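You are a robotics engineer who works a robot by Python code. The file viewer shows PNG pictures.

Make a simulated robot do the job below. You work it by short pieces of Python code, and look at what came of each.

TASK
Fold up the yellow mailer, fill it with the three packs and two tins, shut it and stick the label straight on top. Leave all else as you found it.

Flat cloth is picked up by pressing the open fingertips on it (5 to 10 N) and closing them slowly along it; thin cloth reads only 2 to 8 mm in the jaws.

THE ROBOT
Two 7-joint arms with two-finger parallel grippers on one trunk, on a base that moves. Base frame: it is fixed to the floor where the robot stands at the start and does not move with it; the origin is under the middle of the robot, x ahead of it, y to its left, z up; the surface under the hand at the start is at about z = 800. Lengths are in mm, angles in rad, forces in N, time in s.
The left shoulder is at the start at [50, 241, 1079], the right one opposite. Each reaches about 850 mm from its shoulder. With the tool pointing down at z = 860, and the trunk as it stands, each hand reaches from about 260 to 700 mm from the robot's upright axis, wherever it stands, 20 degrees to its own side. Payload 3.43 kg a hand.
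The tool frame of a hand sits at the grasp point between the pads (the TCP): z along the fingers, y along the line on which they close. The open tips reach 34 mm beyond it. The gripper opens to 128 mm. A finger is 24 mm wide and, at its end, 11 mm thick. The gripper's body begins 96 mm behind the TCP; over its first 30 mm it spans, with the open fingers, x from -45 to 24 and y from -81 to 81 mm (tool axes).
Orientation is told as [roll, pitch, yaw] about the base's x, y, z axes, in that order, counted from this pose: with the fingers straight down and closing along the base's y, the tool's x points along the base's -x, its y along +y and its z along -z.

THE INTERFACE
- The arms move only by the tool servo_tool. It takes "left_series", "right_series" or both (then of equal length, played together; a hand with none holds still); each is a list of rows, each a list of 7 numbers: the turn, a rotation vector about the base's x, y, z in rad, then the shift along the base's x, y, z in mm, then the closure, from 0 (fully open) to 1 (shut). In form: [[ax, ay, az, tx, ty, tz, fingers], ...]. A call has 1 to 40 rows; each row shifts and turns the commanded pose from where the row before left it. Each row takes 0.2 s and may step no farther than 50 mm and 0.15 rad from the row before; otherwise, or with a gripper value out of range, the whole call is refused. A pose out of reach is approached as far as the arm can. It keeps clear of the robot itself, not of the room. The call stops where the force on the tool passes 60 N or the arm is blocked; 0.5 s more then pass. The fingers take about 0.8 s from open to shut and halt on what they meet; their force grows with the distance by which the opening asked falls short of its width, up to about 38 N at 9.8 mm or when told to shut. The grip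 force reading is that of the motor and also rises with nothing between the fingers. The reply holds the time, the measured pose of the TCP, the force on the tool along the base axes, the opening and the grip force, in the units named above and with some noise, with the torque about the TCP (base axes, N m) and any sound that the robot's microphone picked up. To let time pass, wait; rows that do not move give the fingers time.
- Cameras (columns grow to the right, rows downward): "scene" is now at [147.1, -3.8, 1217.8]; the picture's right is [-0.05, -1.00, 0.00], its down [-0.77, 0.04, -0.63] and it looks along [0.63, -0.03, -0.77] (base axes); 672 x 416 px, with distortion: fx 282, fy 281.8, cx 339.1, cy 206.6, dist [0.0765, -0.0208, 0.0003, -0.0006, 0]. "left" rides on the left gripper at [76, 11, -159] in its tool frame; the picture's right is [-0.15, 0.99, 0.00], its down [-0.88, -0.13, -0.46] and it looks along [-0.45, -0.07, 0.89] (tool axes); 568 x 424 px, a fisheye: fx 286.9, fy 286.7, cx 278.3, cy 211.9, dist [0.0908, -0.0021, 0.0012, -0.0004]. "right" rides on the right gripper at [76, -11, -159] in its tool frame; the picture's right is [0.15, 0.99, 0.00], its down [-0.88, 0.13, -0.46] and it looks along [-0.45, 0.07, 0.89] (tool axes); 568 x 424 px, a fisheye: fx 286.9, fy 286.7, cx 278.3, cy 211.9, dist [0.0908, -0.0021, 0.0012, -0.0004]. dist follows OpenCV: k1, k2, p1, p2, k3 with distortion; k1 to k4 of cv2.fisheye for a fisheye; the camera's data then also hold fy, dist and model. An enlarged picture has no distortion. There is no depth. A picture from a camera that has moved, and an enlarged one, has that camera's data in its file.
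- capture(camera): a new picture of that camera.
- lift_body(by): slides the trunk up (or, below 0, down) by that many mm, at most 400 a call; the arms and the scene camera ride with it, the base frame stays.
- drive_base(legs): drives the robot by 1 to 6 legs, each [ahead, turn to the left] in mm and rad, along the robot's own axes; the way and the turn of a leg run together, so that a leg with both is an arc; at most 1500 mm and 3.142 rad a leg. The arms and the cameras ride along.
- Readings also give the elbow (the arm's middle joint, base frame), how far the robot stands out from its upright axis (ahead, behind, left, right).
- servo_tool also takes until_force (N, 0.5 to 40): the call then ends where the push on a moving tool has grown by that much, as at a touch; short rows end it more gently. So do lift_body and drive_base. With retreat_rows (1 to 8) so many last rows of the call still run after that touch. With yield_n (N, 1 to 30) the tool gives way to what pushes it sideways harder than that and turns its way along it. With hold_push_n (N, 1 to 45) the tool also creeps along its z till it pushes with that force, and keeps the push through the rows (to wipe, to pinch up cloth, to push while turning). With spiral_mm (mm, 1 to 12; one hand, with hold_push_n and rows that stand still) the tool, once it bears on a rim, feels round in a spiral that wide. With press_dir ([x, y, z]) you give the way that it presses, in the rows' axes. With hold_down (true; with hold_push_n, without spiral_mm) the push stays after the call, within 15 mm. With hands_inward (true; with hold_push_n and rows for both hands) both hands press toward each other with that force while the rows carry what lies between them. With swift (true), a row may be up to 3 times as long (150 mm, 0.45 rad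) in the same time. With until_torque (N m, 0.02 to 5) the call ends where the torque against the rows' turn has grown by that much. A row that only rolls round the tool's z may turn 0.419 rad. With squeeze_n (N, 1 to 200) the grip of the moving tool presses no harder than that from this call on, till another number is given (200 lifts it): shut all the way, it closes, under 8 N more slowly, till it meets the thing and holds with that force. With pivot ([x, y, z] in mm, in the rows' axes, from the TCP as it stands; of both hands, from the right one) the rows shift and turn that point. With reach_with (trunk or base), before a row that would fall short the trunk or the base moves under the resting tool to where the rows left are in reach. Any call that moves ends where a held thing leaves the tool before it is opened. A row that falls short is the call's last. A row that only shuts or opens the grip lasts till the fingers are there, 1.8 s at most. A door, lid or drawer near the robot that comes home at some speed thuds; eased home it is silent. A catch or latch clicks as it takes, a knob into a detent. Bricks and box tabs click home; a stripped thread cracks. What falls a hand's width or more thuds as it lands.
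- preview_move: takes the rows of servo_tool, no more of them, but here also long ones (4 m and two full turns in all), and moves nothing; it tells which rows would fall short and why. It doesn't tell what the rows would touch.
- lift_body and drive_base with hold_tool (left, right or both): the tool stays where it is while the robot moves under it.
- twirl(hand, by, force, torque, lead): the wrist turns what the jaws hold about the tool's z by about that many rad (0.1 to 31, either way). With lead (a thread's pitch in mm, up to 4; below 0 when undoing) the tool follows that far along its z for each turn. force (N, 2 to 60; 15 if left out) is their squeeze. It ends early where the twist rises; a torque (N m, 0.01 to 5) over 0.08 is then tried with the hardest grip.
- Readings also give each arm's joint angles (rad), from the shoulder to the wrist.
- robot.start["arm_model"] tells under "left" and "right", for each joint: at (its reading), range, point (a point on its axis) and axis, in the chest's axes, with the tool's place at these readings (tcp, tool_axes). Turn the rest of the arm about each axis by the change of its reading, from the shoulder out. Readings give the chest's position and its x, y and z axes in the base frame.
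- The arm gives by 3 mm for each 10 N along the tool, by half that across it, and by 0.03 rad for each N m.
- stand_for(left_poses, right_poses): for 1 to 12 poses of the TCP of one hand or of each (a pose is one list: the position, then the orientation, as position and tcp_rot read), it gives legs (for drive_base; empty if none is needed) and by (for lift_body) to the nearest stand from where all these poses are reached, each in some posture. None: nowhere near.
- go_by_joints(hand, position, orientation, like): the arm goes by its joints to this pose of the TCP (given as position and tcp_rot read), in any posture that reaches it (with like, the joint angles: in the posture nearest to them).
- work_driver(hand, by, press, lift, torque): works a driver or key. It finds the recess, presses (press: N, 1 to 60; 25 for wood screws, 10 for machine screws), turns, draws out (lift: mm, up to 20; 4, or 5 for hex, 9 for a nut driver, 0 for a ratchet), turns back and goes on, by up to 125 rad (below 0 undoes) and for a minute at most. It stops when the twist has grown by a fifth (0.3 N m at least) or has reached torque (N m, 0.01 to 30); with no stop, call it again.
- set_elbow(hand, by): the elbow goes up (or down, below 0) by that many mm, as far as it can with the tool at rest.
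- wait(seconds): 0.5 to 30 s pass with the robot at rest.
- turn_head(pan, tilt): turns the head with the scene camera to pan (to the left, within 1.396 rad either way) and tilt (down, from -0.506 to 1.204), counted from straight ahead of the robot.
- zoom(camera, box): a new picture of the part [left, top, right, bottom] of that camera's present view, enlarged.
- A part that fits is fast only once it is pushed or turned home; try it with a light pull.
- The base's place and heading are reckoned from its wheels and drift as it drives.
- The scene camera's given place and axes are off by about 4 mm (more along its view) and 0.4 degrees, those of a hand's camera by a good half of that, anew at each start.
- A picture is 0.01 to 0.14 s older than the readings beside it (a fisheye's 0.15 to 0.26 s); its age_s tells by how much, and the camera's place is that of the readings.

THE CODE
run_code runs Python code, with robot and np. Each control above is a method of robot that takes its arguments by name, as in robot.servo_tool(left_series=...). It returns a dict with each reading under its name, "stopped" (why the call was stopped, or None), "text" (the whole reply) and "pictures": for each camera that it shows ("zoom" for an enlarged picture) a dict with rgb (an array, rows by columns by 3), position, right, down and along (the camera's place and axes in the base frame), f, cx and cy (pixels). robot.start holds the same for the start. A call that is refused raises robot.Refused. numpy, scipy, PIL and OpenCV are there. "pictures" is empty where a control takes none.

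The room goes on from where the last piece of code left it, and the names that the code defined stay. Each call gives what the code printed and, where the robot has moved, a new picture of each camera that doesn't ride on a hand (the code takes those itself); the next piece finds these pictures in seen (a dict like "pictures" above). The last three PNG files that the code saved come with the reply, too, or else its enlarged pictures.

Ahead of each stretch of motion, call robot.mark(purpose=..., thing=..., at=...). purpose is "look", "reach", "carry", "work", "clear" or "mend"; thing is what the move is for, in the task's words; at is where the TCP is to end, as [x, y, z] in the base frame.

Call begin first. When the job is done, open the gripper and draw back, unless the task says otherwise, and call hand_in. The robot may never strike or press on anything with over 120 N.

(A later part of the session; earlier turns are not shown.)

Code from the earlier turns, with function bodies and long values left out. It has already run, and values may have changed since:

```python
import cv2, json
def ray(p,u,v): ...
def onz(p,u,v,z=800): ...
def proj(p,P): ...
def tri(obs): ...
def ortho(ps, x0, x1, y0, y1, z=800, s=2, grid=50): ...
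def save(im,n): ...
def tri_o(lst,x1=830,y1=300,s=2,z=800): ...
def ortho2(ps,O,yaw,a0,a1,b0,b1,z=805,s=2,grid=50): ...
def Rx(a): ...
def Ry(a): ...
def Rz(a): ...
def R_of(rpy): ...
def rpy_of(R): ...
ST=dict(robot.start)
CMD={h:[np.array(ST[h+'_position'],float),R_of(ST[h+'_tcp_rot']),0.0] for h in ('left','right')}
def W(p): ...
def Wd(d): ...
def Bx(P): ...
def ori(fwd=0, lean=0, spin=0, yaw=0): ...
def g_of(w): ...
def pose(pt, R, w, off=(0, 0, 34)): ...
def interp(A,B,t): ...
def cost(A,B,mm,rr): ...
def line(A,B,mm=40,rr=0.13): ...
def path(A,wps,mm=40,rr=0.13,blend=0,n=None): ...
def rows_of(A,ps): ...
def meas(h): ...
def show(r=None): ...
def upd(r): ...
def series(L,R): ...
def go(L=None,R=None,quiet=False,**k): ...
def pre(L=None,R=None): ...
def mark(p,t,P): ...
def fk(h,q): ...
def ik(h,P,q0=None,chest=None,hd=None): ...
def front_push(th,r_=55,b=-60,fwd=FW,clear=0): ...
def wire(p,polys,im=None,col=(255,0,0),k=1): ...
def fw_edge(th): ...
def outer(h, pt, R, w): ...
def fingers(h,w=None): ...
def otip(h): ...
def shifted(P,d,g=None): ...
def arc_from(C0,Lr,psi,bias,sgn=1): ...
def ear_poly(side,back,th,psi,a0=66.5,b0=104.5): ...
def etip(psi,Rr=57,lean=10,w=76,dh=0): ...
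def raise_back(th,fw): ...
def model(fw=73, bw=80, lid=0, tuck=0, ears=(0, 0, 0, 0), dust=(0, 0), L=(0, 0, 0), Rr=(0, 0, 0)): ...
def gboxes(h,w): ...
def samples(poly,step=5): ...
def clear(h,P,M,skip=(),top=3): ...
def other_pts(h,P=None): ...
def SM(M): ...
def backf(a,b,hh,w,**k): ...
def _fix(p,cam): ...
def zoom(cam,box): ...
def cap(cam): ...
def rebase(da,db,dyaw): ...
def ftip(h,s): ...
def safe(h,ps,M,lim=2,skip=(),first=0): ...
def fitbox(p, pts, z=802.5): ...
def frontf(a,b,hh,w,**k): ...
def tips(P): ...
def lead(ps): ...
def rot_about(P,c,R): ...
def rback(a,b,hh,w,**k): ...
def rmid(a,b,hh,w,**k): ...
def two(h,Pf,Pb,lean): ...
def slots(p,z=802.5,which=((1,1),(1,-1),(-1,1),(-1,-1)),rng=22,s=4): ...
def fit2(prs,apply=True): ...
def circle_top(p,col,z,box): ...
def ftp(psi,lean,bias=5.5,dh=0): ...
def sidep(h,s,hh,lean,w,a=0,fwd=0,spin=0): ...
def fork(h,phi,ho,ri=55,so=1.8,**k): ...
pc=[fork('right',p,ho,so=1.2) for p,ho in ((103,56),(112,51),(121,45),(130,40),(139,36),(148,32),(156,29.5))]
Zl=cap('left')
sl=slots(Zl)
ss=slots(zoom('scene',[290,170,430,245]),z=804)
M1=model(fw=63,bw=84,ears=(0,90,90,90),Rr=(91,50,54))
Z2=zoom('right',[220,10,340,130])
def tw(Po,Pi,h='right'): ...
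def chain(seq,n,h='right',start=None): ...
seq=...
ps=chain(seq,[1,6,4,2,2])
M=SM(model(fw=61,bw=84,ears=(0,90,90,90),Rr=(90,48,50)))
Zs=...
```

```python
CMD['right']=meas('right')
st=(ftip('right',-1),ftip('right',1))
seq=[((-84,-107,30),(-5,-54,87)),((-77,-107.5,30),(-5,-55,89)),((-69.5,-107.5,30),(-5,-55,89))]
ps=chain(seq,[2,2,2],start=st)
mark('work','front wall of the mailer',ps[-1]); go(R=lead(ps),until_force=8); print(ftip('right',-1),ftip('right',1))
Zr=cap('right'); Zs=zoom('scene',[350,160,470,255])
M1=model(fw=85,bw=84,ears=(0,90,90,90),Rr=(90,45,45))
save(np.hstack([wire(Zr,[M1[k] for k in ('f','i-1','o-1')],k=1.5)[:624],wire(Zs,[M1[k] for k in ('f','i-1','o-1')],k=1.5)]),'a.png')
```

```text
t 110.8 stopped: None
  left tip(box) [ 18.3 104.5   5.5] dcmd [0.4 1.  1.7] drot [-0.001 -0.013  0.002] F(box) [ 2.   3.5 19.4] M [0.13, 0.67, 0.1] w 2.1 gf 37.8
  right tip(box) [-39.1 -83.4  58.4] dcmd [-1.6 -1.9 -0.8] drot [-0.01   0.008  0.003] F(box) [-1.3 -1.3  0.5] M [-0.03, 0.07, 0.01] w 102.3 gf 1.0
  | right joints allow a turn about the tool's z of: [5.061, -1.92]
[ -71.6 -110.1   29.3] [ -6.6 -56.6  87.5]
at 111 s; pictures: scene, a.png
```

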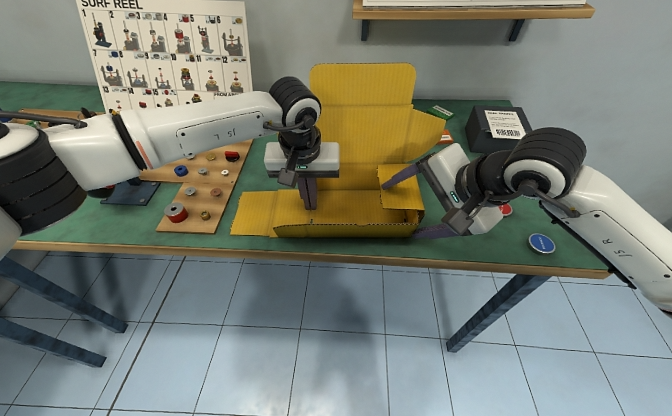

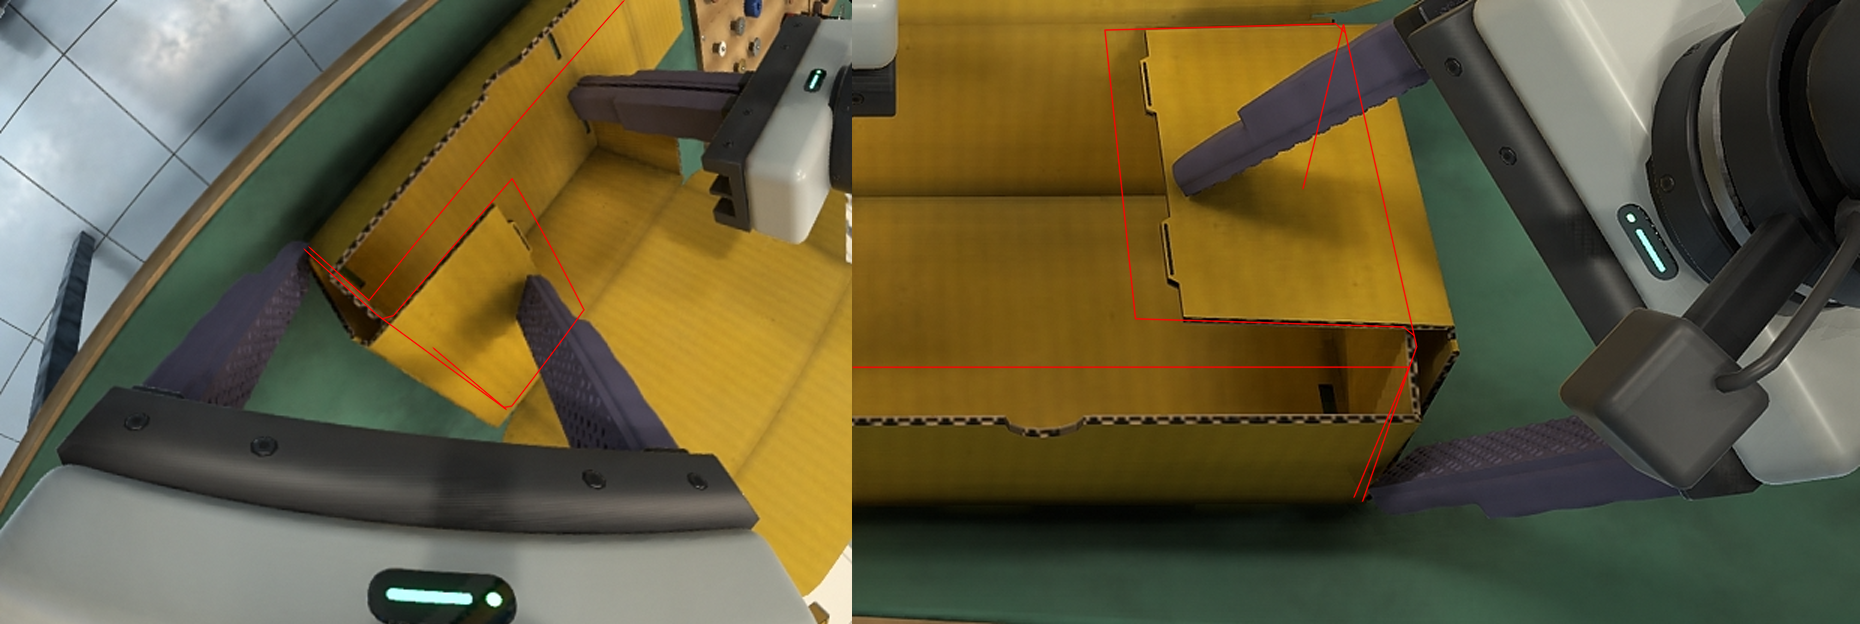

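```python
st=(np.array([-69.5,-107.5,30.]),np.array([-5.,-55,89]))
seq=[((-64.5,-103,30),(-2,-45,88))]
ps=chain(seq,[3],start=st)
go(R=lead(ps),until_force=8); print(ftip('right',-1),ftip('right',1))
Zr=cap('right'); Zs=zoom('scene',[350,160,470,255])
save(np.hstack([wire(Zr,[M1[k] for k in ('f','i-1','o-1')],k=1.5)[:624],wire(Zs,[M1[k] for k in ('f','i-1','o-1')],k=1.5)]),'a.png')
```

```text
t 111.7 stopped: None
  left tip(box) [ 19.5 103.8   3. ] dcmd [ 1.6  0.3 -0.8] drot [-0.002 -0.012  0.009] F(box) [ 2.   3.8 19.5] M [0.17, 0.61, 0.23] w 2.1 gf 38.0
  right tip(box) [-37.3 -79.5  57.3] dcmd [-3.6 -5.  -1.2] drot [-0.017  0.016  0.001] F(box) [-4.9 -5.6  1. ] M [-0.32, 0.26, 0.04] w 103.0 gf 3.5
  | right joints allow a turn about the tool's z of: [5.061, -1.745]
[ -68.9 -109.    29.4] [ -5.7 -50.   85.3]
at 112 s; pictures: scene, a.png
```

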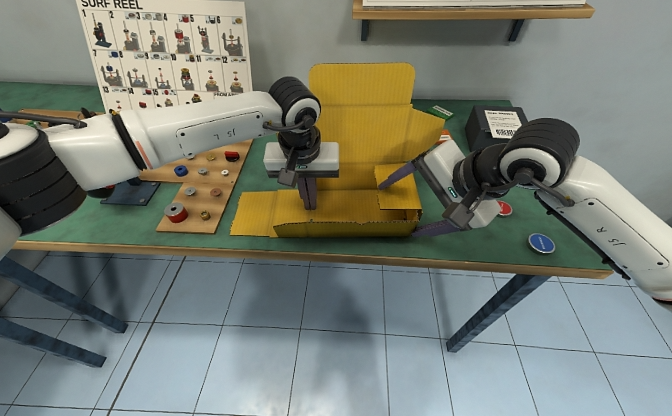

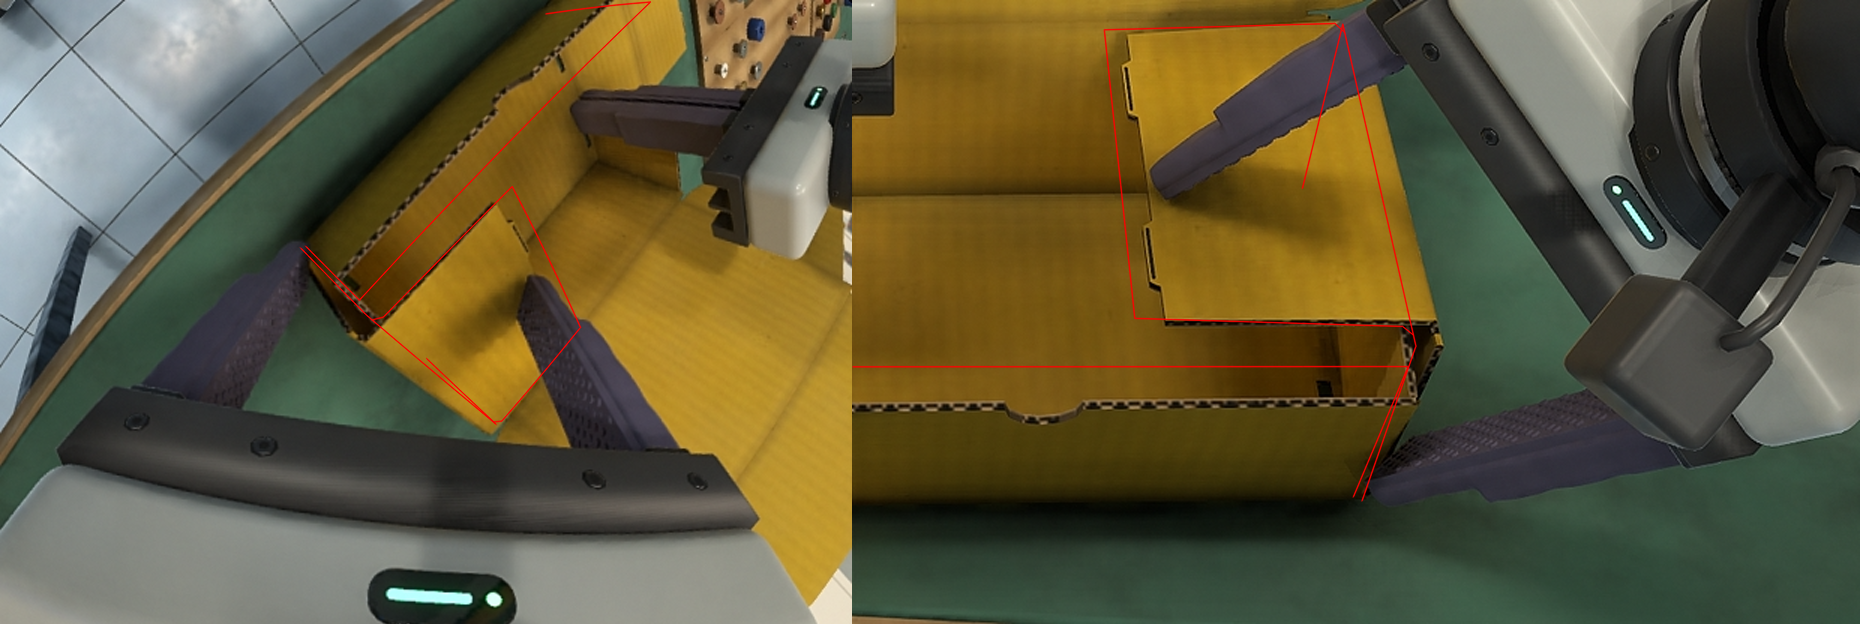

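```python
st=(np.array([-64.5,-103,30.]),np.array([-2.,-45,88]))
ps=chain([((-63.5,-97,30.5),(-1,-41,89))],[3],start=st)
go(R=ps,until_force=6); print(ftip('right',-1),ftip('right',1))
Zr=cap('right'); Zs=zoom('scene',[350,160,470,255])
save(np.hstack([wire(Zr,[M1[k] for k in ('f','i-1','o-1')],k=1.5)[:624],wire(Zs,[M1[k] for k in ('f','i-1','o-1')],k=1.5)]),'a.png')
```

```text
t 113.1 stopped: stopped in row 3 (right hand): the force on the tool changed by as much as was asked; the commanded pose now lies on the row's line, as far along as the tool got
  left tip(box) [ 19.6 104.1   3. ] dcmd [ 1.7  0.6 -0.8] drot [-0.002 -0.012  0.01 ] F(box) [ 1.9  4.4 20. ] M [0.16, 0.6, 0.26] w 2.1 gf 38.1
  right tip(box) [-36.8 -77.5  58.2] dcmd [0. 0. 0.] drot [0. 0. 0.] F(box) [-3.4 -3.   1.4] M [-0.18, 0.14, 0.04] w 102.5 gf 1.7
  | right joints allow a turn about the tool's z of: [5.061, -1.745]
  | stopped in row 3 (right hand): the force on the tool changed by as much as was asked; the commanded pose now lies on the row's line, as far along as the tool got
[ -68.5 -106.6   30.3] [ -5.2 -48.4  86. ]
at 113 s; pictures: scene, a.png
```

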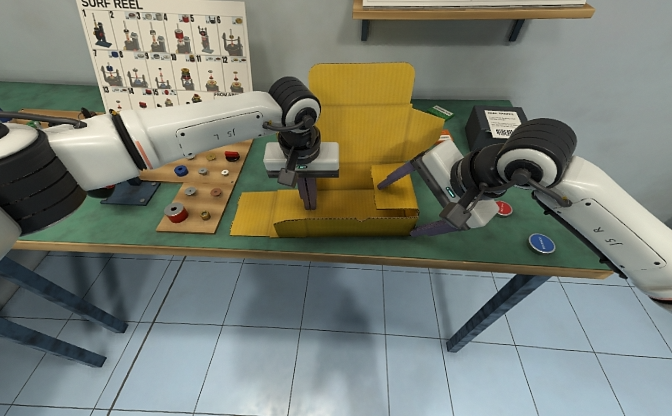

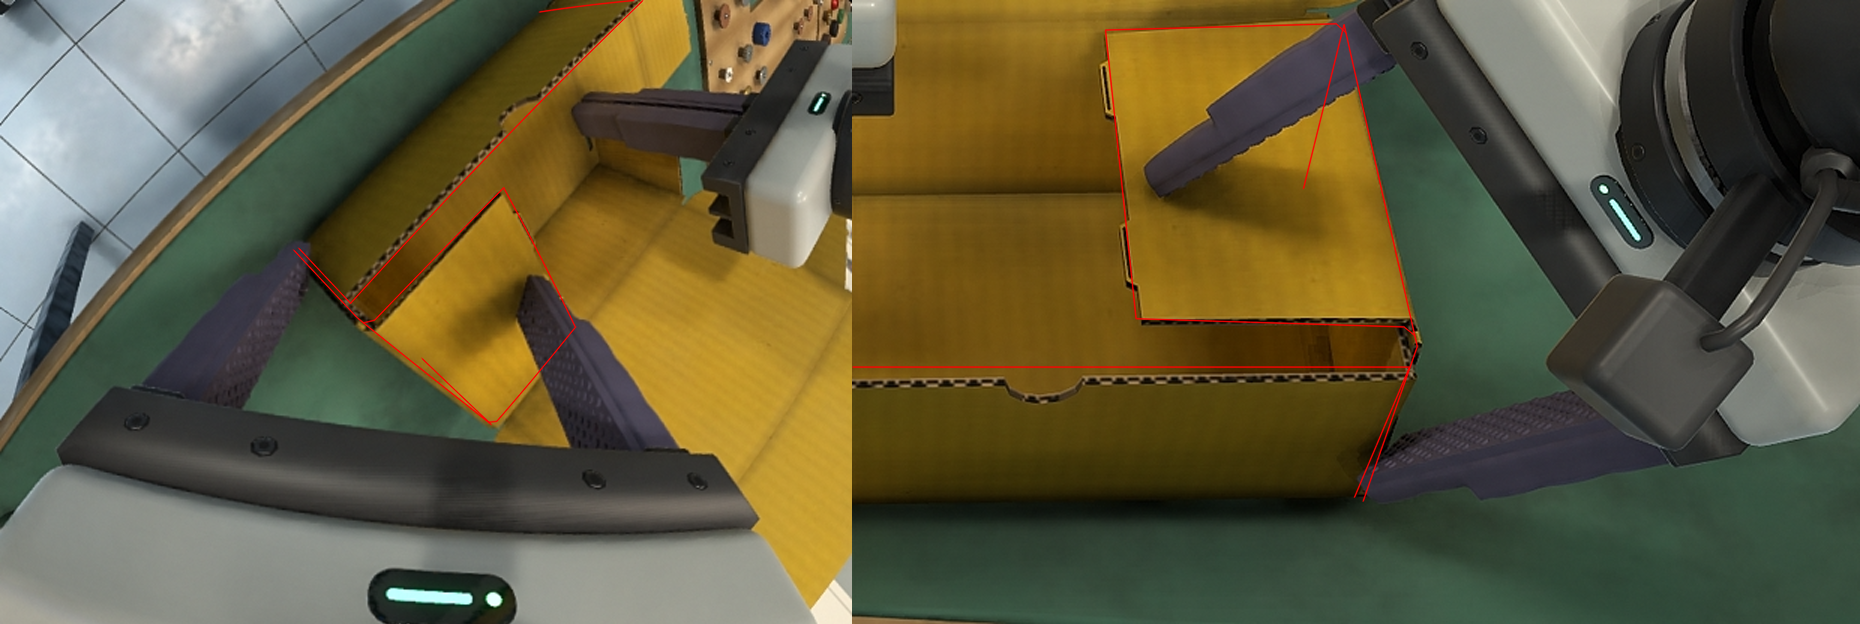

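```python
st=(ftip('right',-1),ftip('right',1))
O_=(st[0][0]+1.8,st[0][1]+1.0,st[0][2])
ps=chain([(O_,(-4,-47.5,85.5)),(O_,(-4,-47.5,73.4)),(O_,(-4,-51.5,61.8)),(O_,(-4,-58,51.7))],[1,2,2,2],start=st)
mark('work','right inner wall of the mailer',ps[-1])
go(R=lead(ps),until_force=9); print(ftip('right',-1),ftip('right',1))
Zr=cap('right'); Zs=zoom('scene',[350,160,470,255]); M1=model(fw=85,bw=84,ears=(0,90,90,90),Rr=(90,67,68))
save(np.hstack([wire(Zr,[M1[k] for k in ('f','i-1','o-1')],k=1.5)[:624],wire(Zs,[M1[k] for k in ('f','i-1','o-1')],k=1.5)]),'a.png')
```

```text
t 114.4 stopped: stopped in row 4 (right hand): the force on the tool changed by as much as was asked; the commanded pose now lies on the row's line, as far along as the tool got
  left tip(box) [ 18.1 105.1   4.5] dcmd [0.1 1.6 0.7] drot [-0.003 -0.013  0.018] F(box) [ 2.2  5.3 20.4] M [0.03, 0.7, 0.42] w 2.1 gf 37.7
  right tip(box) [-35.4 -80.6  51. ] dcmd [0. 0. 0.] drot [0. 0. 0.] F(box) [-2.3 -2.5  0.5] M [-0.15, 0.05, 0.0] w 89.0 gf 2.9
  | right joints allow a turn about the tool's z of: [5.061, -1.745]
  | stopped in row 4 (right hand): the force on the tool changed by as much as was asked; the commanded pose now lies on the row's line, as far along as the tool got
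[ -64.3 -107.3   30.1] [ -6.6 -54.   71.9]
at 114 s; pictures: scene, a.png
```

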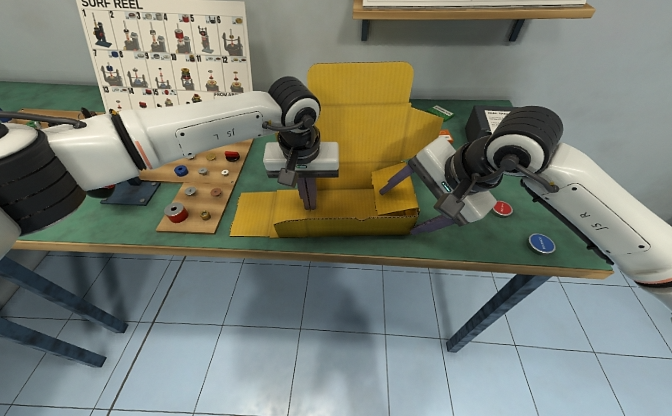

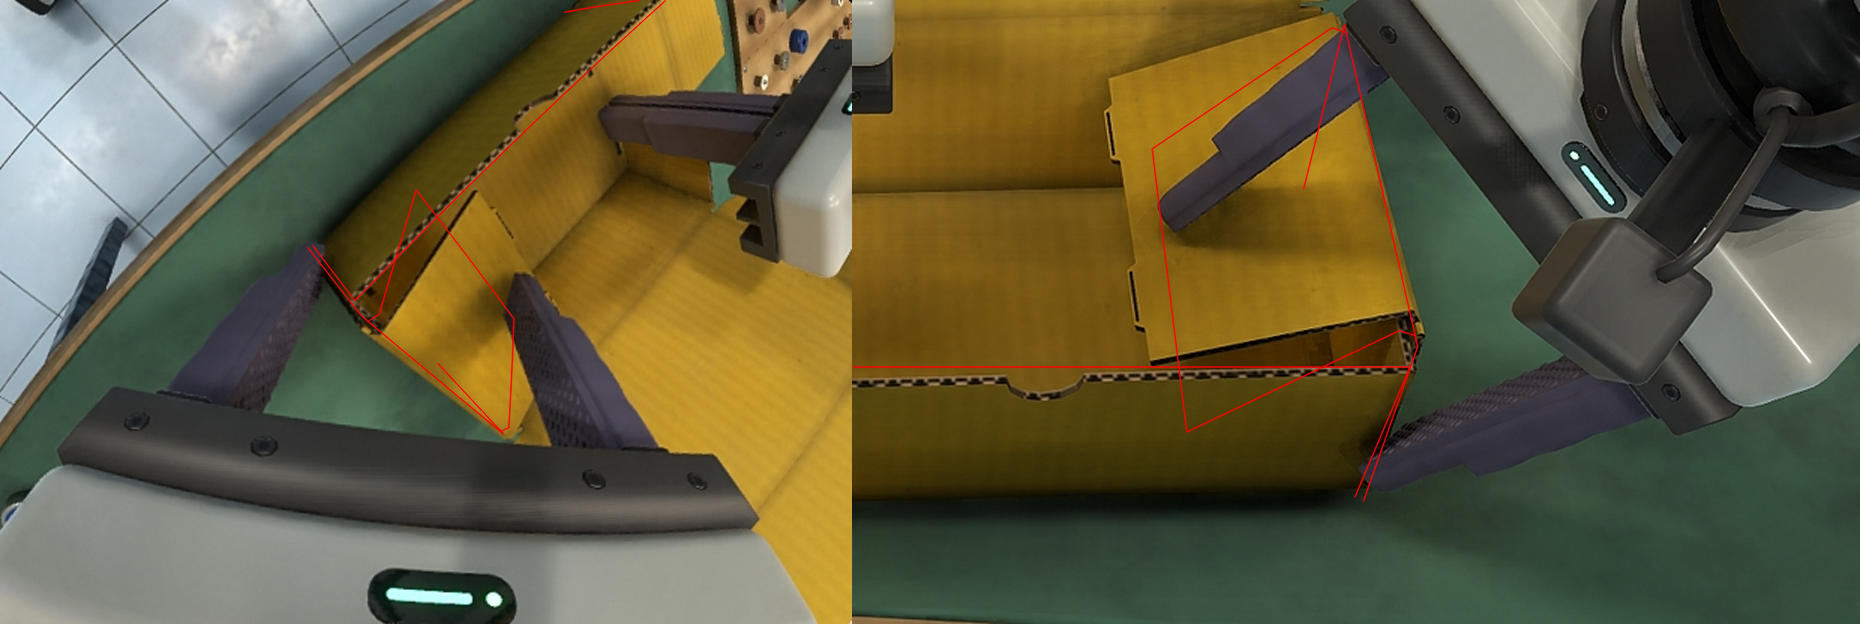

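```python
CMD['right'][2]=g_of(ST['right_width'])
st=(ftip('right',-1),ftip('right',1))
O_=tuple(st[0]+[0.3,0.3,0])
ps=chain([(O_,(-5,-55,61)),(O_,(-5,-61,51.5))],[3,3],start=st)
go(R=ps,until_force=14); print(ftip('right',-1),ftip('right',1))
Zr=cap('right'); Zs=zoom('scene',[350,160,470,255])
save(np.hstack([wire(Zr,[M1[k] for k in ('f','i-1','o-1')],k=1.5)[:624],wire(Zs,[M1[k] for k in ('f','i-1','o-1')],k=1.5)]),'a.png')
```

```text
t 116.0 stopped: None
  left tip(box) [ 18.1 105.    4.5] dcmd [0.1 1.5 0.7] drot [-0.002 -0.014  0.017] F(box) [ 1.9  5.6 19.4] M [0.06, 0.64, 0.39] w 2.1 gf 38.2
  right tip(box) [-36.  -84.   42.1] dcmd [-1.5  0.1  1.3] drot [-0.002 -0.001 -0.003] F(box) [-1.7 -3.3  0.3] M [-0.13, 0.0, 0.06] w 78.5 gf 3.4
  | right joints allow a turn about the tool's z of: [4.538, -1.92]
[ -65.8 -107.1   31.3] [ -6.2 -60.8  52.9]
at 116 s; pictures: scene, a.png
```

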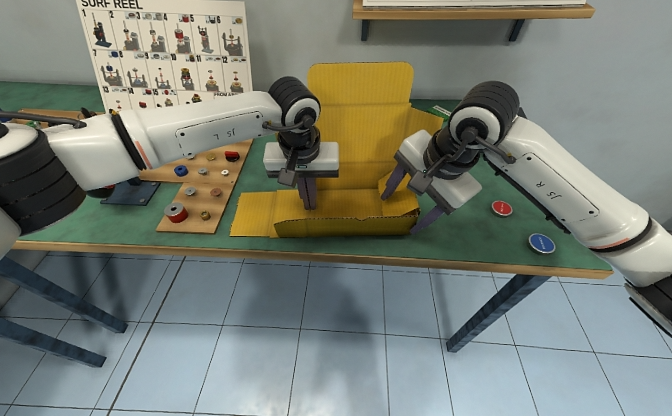

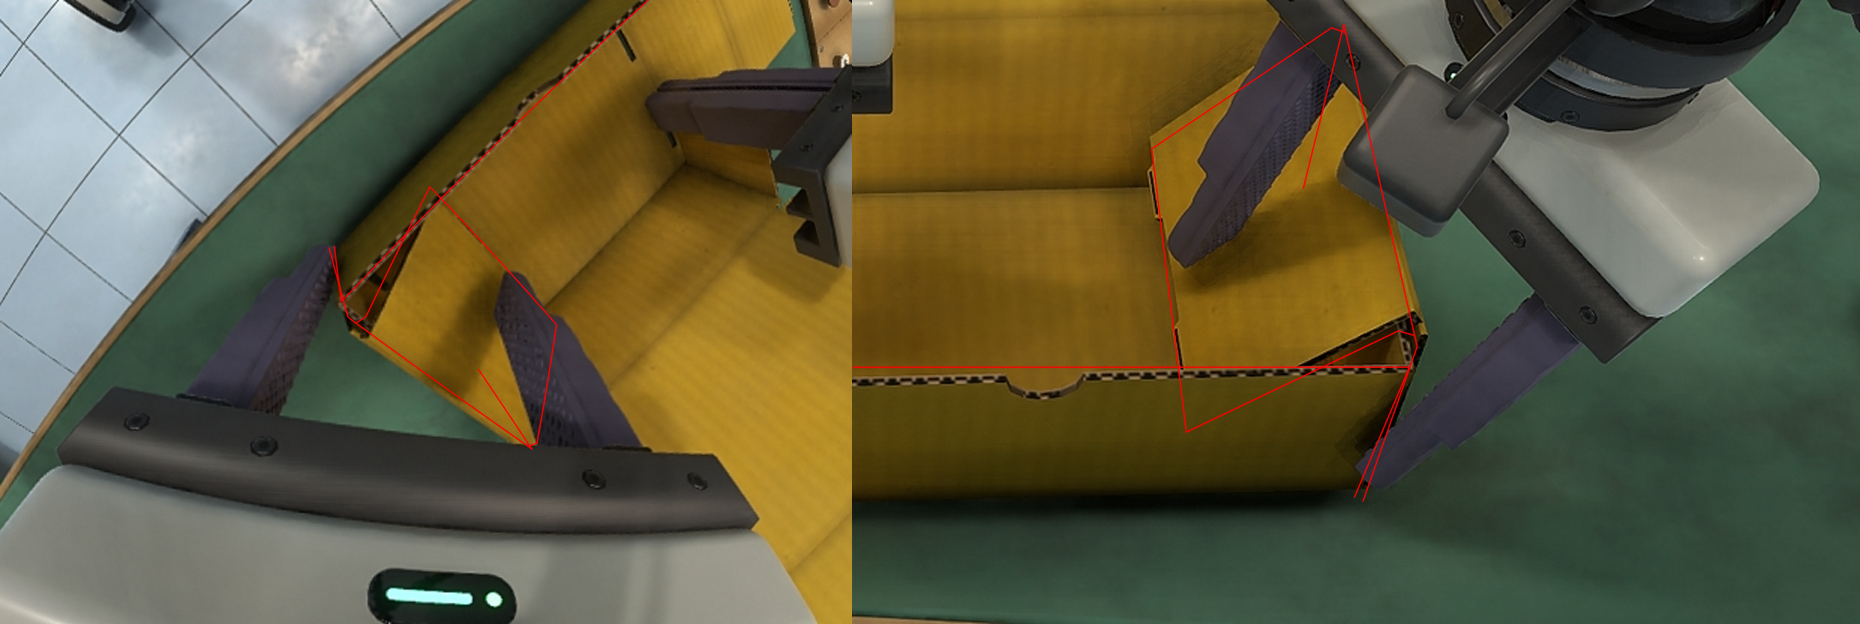

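```python
st=(np.array(O_),np.array([-5,-61,51.5]))
seq=[((-57,-117,31),(-5,-61.5,52)),((-42,-114.5,32),(-4,-63.5,52)),((-24,-111.5,33),(-3,-66,52)),((-2,-107,34),(-2,-70.3,52))]
ps=chain(seq,[2,2,2,3],start=st)
ps2=[fork('right',p,ho,ri=r_,so=0.5) for p,ho,r_ in ((142,34,44),(150,33,47),(158,29,52),(165,24,57))]
if safe('right',ps+ps2,M,lim=-9,skip=('i-1','o-1','f','fe-1')):
    go(R=ps+ps2,until_force=14); print(ftip('right',-1),ftip('right',1))
    Zr=cap('right'); Zs=zoom('scene',[350,160,470,255]); Zl=zoom('left',[0,110,160,300])
    save(np.hstack([Zr['rgb'][:416],Zs['rgb'],Zl['rgb'][:416]]),'a.png')
```

```text
[(27, 'base', 'tip-'), (28, 'base', 'tip-'), (28, 'base', 'tip-'), (28, 'base', 'tip-'), (28, 'base', 'tip-'), (24, 'be-1', 'tip-'), (16, 'be-1', 'tip-'), (8, 'be-1', 'tip-'), (4, 'be-1', 'tip-'), (3, 'be-1', 'tip-'), (3, 'be-1', 'tip-'), (3, 'be-1', 'tip-'), (3, 'be-1', 'tip-')]
every row is in reach
Traceback (most recent call last):
  File "code72", line 7, in <module>
    go(R=ps+ps2,until_force=14); print(ftip('right',-1),ftip('right',1))
    ~~^^^^^^^^^^^^^^^^^^^^^^^^^
  File "code7", line 71, in go
    r=upd(robot.servo_tool(**series(L,R),**k))
          ~~~~~~~~~~~~~~~~^^^^^^^^^^^^^^^^^^^
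Refused: row 9 steps farther than a row can; nothing moved
at 116 s; pictures: scene
```

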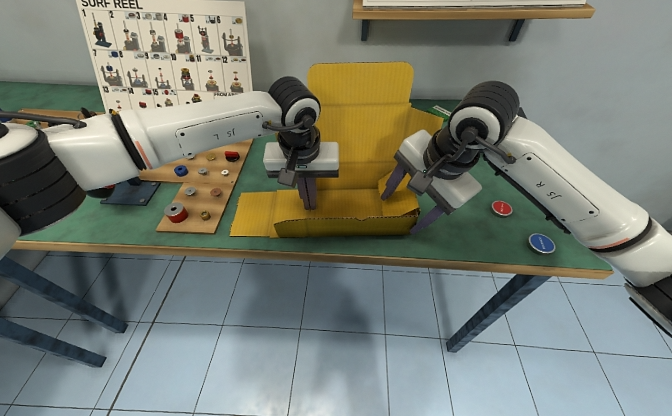

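```python
def fine(h,ps,mm=45,rr=0.14):
    out=[];A=CMD[h]
    for p in ps: out+=line(A,p,mm,rr); A=p
    return out
Rp=fine('right',ps+ps2)
go(R=Rp,until_force=14); print(ftip('right',-1),ftip('right',1))
Zr=cap('right'); Zs=zoom('scene',[350,160,470,255]); Zl=zoom('left',[0,110,160,300])
save(np.hstack([Zr['rgb'][:416],Zs['rgb'],Zl['rgb'][:416]]),'a.png')
```

```text
t 118.6 stopped: stopped in row 10 (right hand): the force on the tool changed by as much as was asked; the commanded pose now lies on the row's line, as far along as the tool got
  left tip(box) [ 19.9 105.3   5.4] dcmd [1.8 1.8 1.6] drot [-0.001 -0.016  0.014] F(box) [ 2.8  4.7 21. ] M [0.05, 0.65, 0.38] w 2.4 gf 37.9
  right tip(box) [ -9.6 -92.1  46.2] dcmd [0. 0. 0.] drot [0. 0. 0.] F(box) [-3.3 -2.   1. ] M [-0.18, -0.04, 0.44] w 45.3 gf 10.5
  | right joints allow a turn about the tool's z of: [5.411, -0.698]
  | stopped in row 10 (right hand): the force on the tool changed by as much as was asked; the commanded pose now lies on the row's line, as far along as the tool got
[ -13.6 -112.5   37.2] [ -5.5 -71.8  55.2]
at 119 s; pictures: scene, a.png
```

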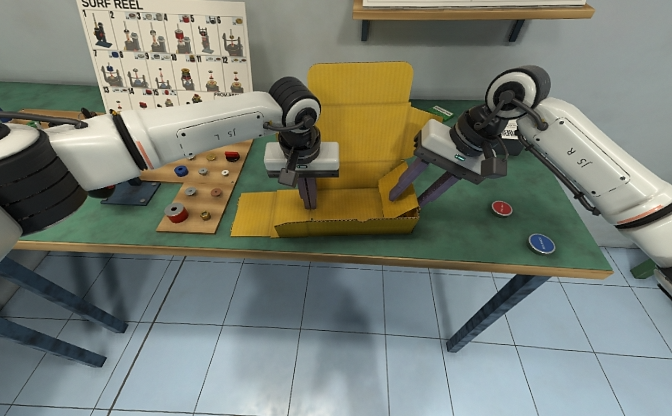

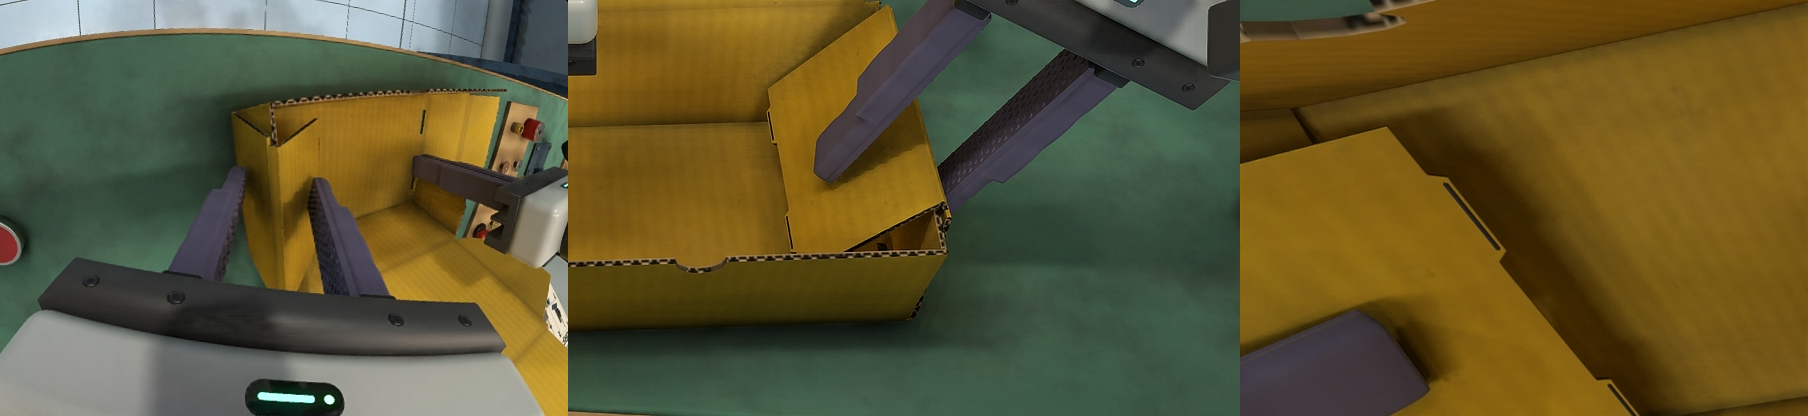

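```python
a=zoom('right',[240,80,320,160]); b=zoom('scene',[400,200,432,226]); c=zoom('scene',[392,152,424,178])
save(np.hstack([a['rgb'][:416],b['rgb'],c['rgb']]),'a.png')
Zs=zoom('scene',[260,140,440,255])
sl=slots(cap('left')); print([(np.round(a,1).tolist(),b) for a,b in sl])
save(wire(Zs,list(model(fw=80,bw=84,ears=(0,90,90,90),Rr=(90,68,69)).values())+fingers('right'),k=2),'b.png')
```

```text
[([-30.9, 100.3], (-35, 100.5))]
at 119 s; pictures: a.png, b.png
```

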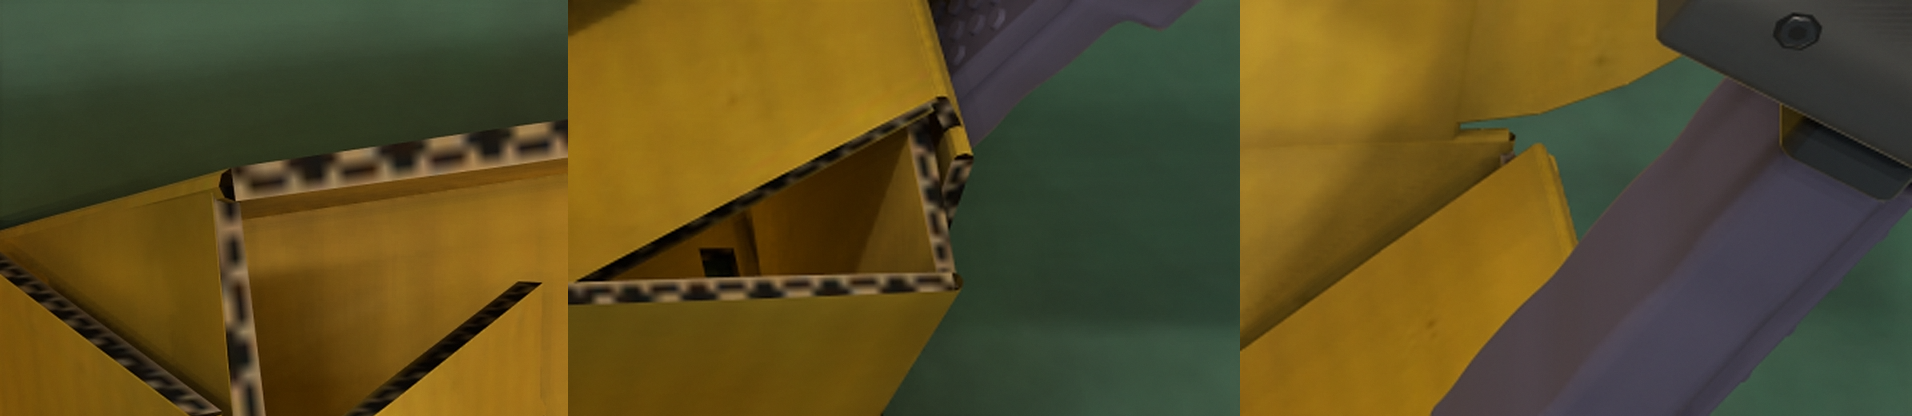

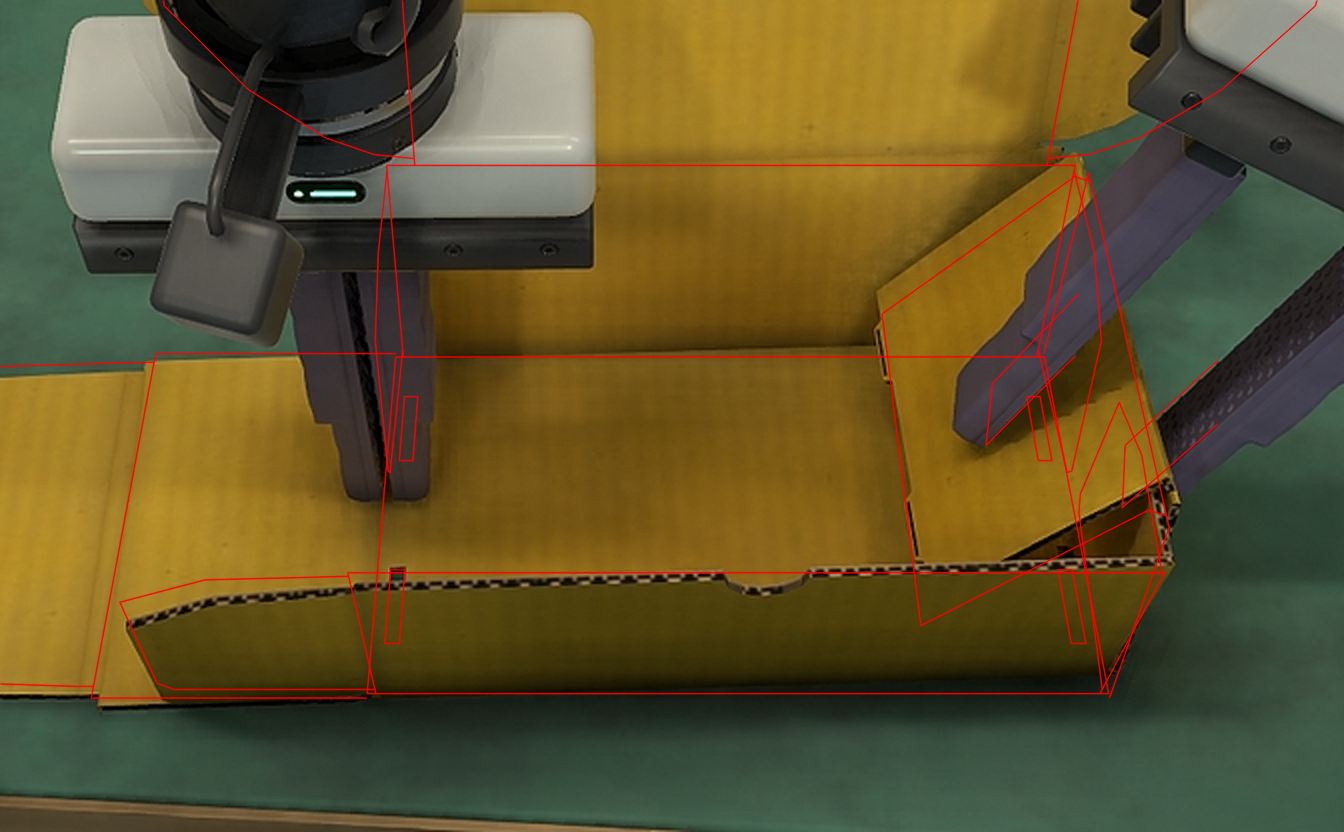

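```python
rebase(4.9,-0.6,0.034)
CMD['right']=[meas('right')[0],meas('right')[1],g_of(ST['right_width']-3)]
st=(ftip('right',-1),ftip('right',1)); print(st)
seq=[((-24,-114,39),(-13,-65,56)),((-50,-119,42),(-18,-61,55.5)),((-74,-123,44),(-22,-59,55.5)),((-88,-118,45),(-25,-58,55.5)),((-86,-107,45),(-26,-57.5,55.5))]
ps=fine('right',chain(seq,[1,3,3,2,2],start=st))
M=SM(model(fw=75,bw=84,ears=(0,90,90,90),Rr=(89,66,66))); M['L']=other_pts('left')
if safe('right',ps,M,lim=1,skip=('i-1',)):
    mark('mend','front wall of the mailer',ps[-1]); go(R=ps); print(ftip('right',-1),ftip('right',1))
    Zr=cap('right'); Zs=zoom('scene',[350,160,470,255]); M1=model(fw=75,bw=84,ears=(0,90,90,90),Rr=(89,66,66))
    save(np.hstack([wire(Zr,[M1[k] for k in ('f','i-1','o-1','base')],k=1.5)[:624],wire(Zs,[M1[k] for k in ('f','i-1','o-1','base')],k=1.5)]),'a.png')
```

```text
(array([ -22.3, -111.2,   37.2]), array([-12.8, -70.8,  55.2]))
[(4, 'o-1', 'tip-'), (5, 'o-1', 'tip-'), (6, 'o-1', 'tip-'), (7, 'o-1', 'tip-'), (7, 'o-1', 'tip-'), (11, 'f', 'tip-'), (13, 'f', 'tip-'), (13, 'f', 'tip-'), (15, 'f', 'tip-'), (10, 'f', 'tip-'), (6, 'f', 'tip-')]
every row is in reach
t 121.3 stopped: None
  left tip(box) [ 19.6 103.7   4.7] dcmd [2.9 0.1 0.9] drot [-0.002 -0.016  0.006] F(box) [ 4.3  1.2 19.7] M [0.19, 0.77, 0.11] w 2.3 gf 38.5
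  right tip(box) [-55.1 -82.3  48.6] dcmd [ 1.  -0.2 -1.6] drot [ 0.007  0.004 -0.016] F(box) [-0.4  0.9  0.2] M [0.08, -0.03, 0.04] w 78.2 gf 0.3
  | right joints allow a turn about the tool's z of: [4.363, -1.745]
[ -85.4 -106.4   43.3] [-24.8 -58.1  53.9]
at 121 s; pictures: scene, a.png
```

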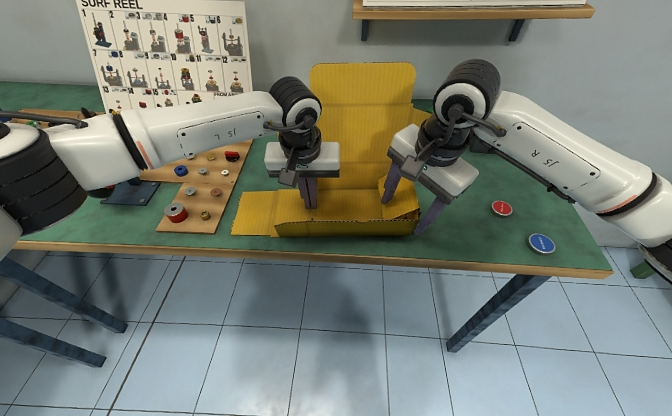

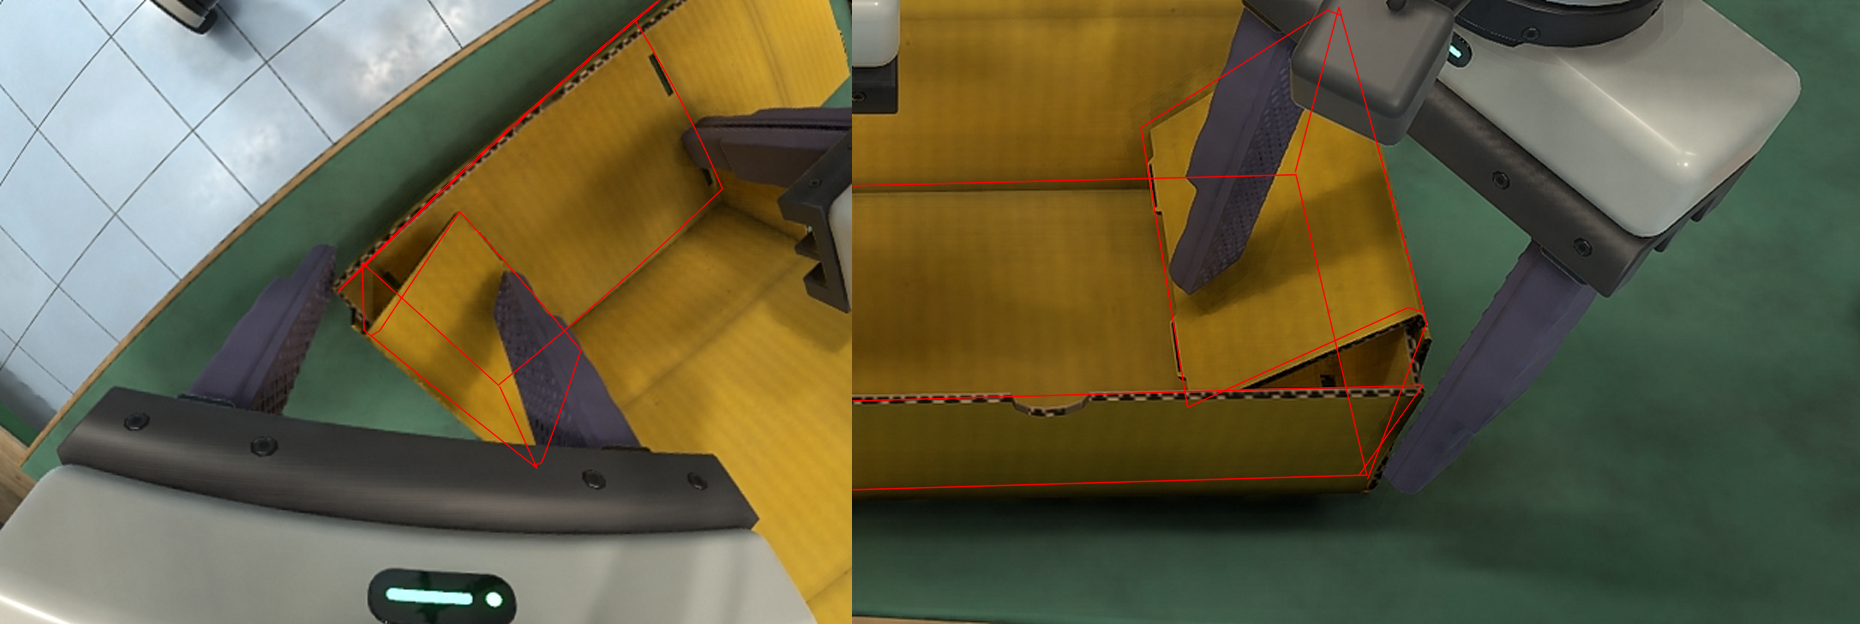

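```python
st=(np.array([-86,-107,45.]),np.array([-26,-57.5,55.5]))
ps=fine('right',chain([((-68.5,-104.5,46),(-24,-58,55))],[5],start=st))
mark('work','front wall of the mailer',ps[-1]); go(R=ps,until_force=9); print(ftip('right',-1),ftip('right',1))
Zr=cap('right'); Zs=zoom('scene',[350,160,470,255]); M1=model(fw=88,bw=84,ears=(0,90,90,90),Rr=(90,66,66))
save(np.hstack([wire(Zr,[M1[k] for k in ('f','i-1','o-1','base')],k=1.5)[:624],wire(Zs,[M1[k] for k in ('f','i-1','o-1','base')],k=1.5)]),'a.png')
```

```text
t 122.7 stopped: None
  left tip(box) [ 17.7 105.5   3.8] dcmd [1.  1.9 0. ] drot [-0.002 -0.018  0.022] F(box) [ 5.2  1.9 18.5] M [0.13, 0.49, 0.61] w 2.3 gf 37.9
  right tip(box) [-46.6 -83.4  48.4] dcmd [-0.1 -2.  -2.1] drot [-0.003  0.01  -0.018] F(box) [-5.9 -3.1  0.1] M [-0.09, 0.25, -0.05] w 66.2 gf 3.9
  | right joints allow a turn about the tool's z of: [4.538, -1.571]
[ -69.8 -106.7   44.1] [-23.5 -60.1  52.7]
at 123 s; pictures: scene, a.png
```

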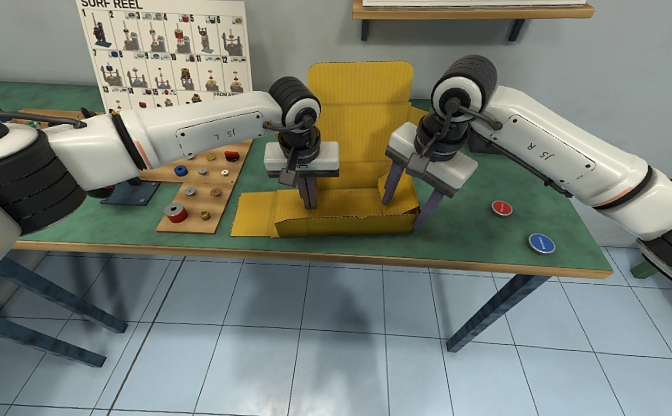

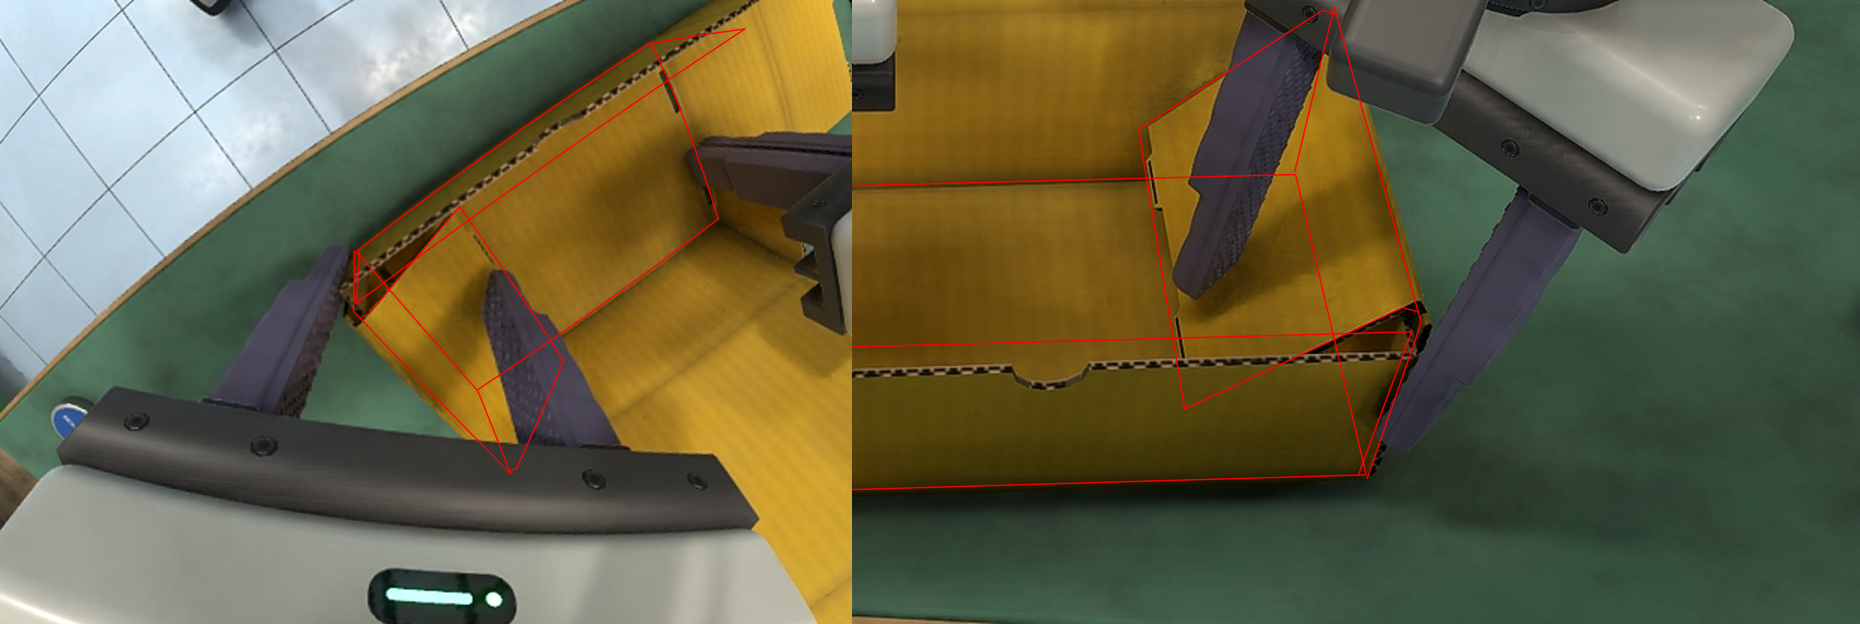

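```python
st=(np.array([-68.5,-104.5,46.]),np.array([-24,-58,55.]))
seq=[((-69,-105,46),(-28,-64.5,47.7)),((-69,-105.5,44),(-33,-71,43)),((-69,-105.5,41.5),(-39,-78,40)),((-69,-105.5,39),(-45,-84,38))]
ps=fine('right',chain(seq,[2,2,2,2],start=st))
mark('work','right inner wall of the mailer',ps[-1]); go(R=ps,until_force=14); print(ftip('right',-1),ftip('right',1))
Zr=cap('right'); Zs=zoom('scene',[350,160,470,255]); Zl=zoom('left',[0,110,160,300])
save(np.hstack([zoom('right',[200,130,360,290])['rgb'][:416],Zs['rgb'],Zl['rgb'][:416]]),'a.png')
```

```text
t 124.7 stopped: None
  left tip(box) [ 17.7 105.9   3.7] dcmd [ 1.   2.3 -0.1] drot [-0.004 -0.018  0.026] F(box) [ 4.1  2.  20.5] M [0.25, 0.26, 0.73] w 2.3 gf 38.1
  right tip(box) [-57.3 -94.5  39.2] dcmd [-0.5  0.1  0.7] drot [ 0.003 -0.007 -0.012] F(box) [-1.7  1.1  6. ] M [0.1, -0.09, 0.03] w 33.4 gf 4.1
  | right joints allow a turn about the tool's z of: [4.363, -1.745]
[ -69.9 -105.5   39.6] [-44.7 -83.5  38.8]
at 125 s; pictures: scene, a.png
```

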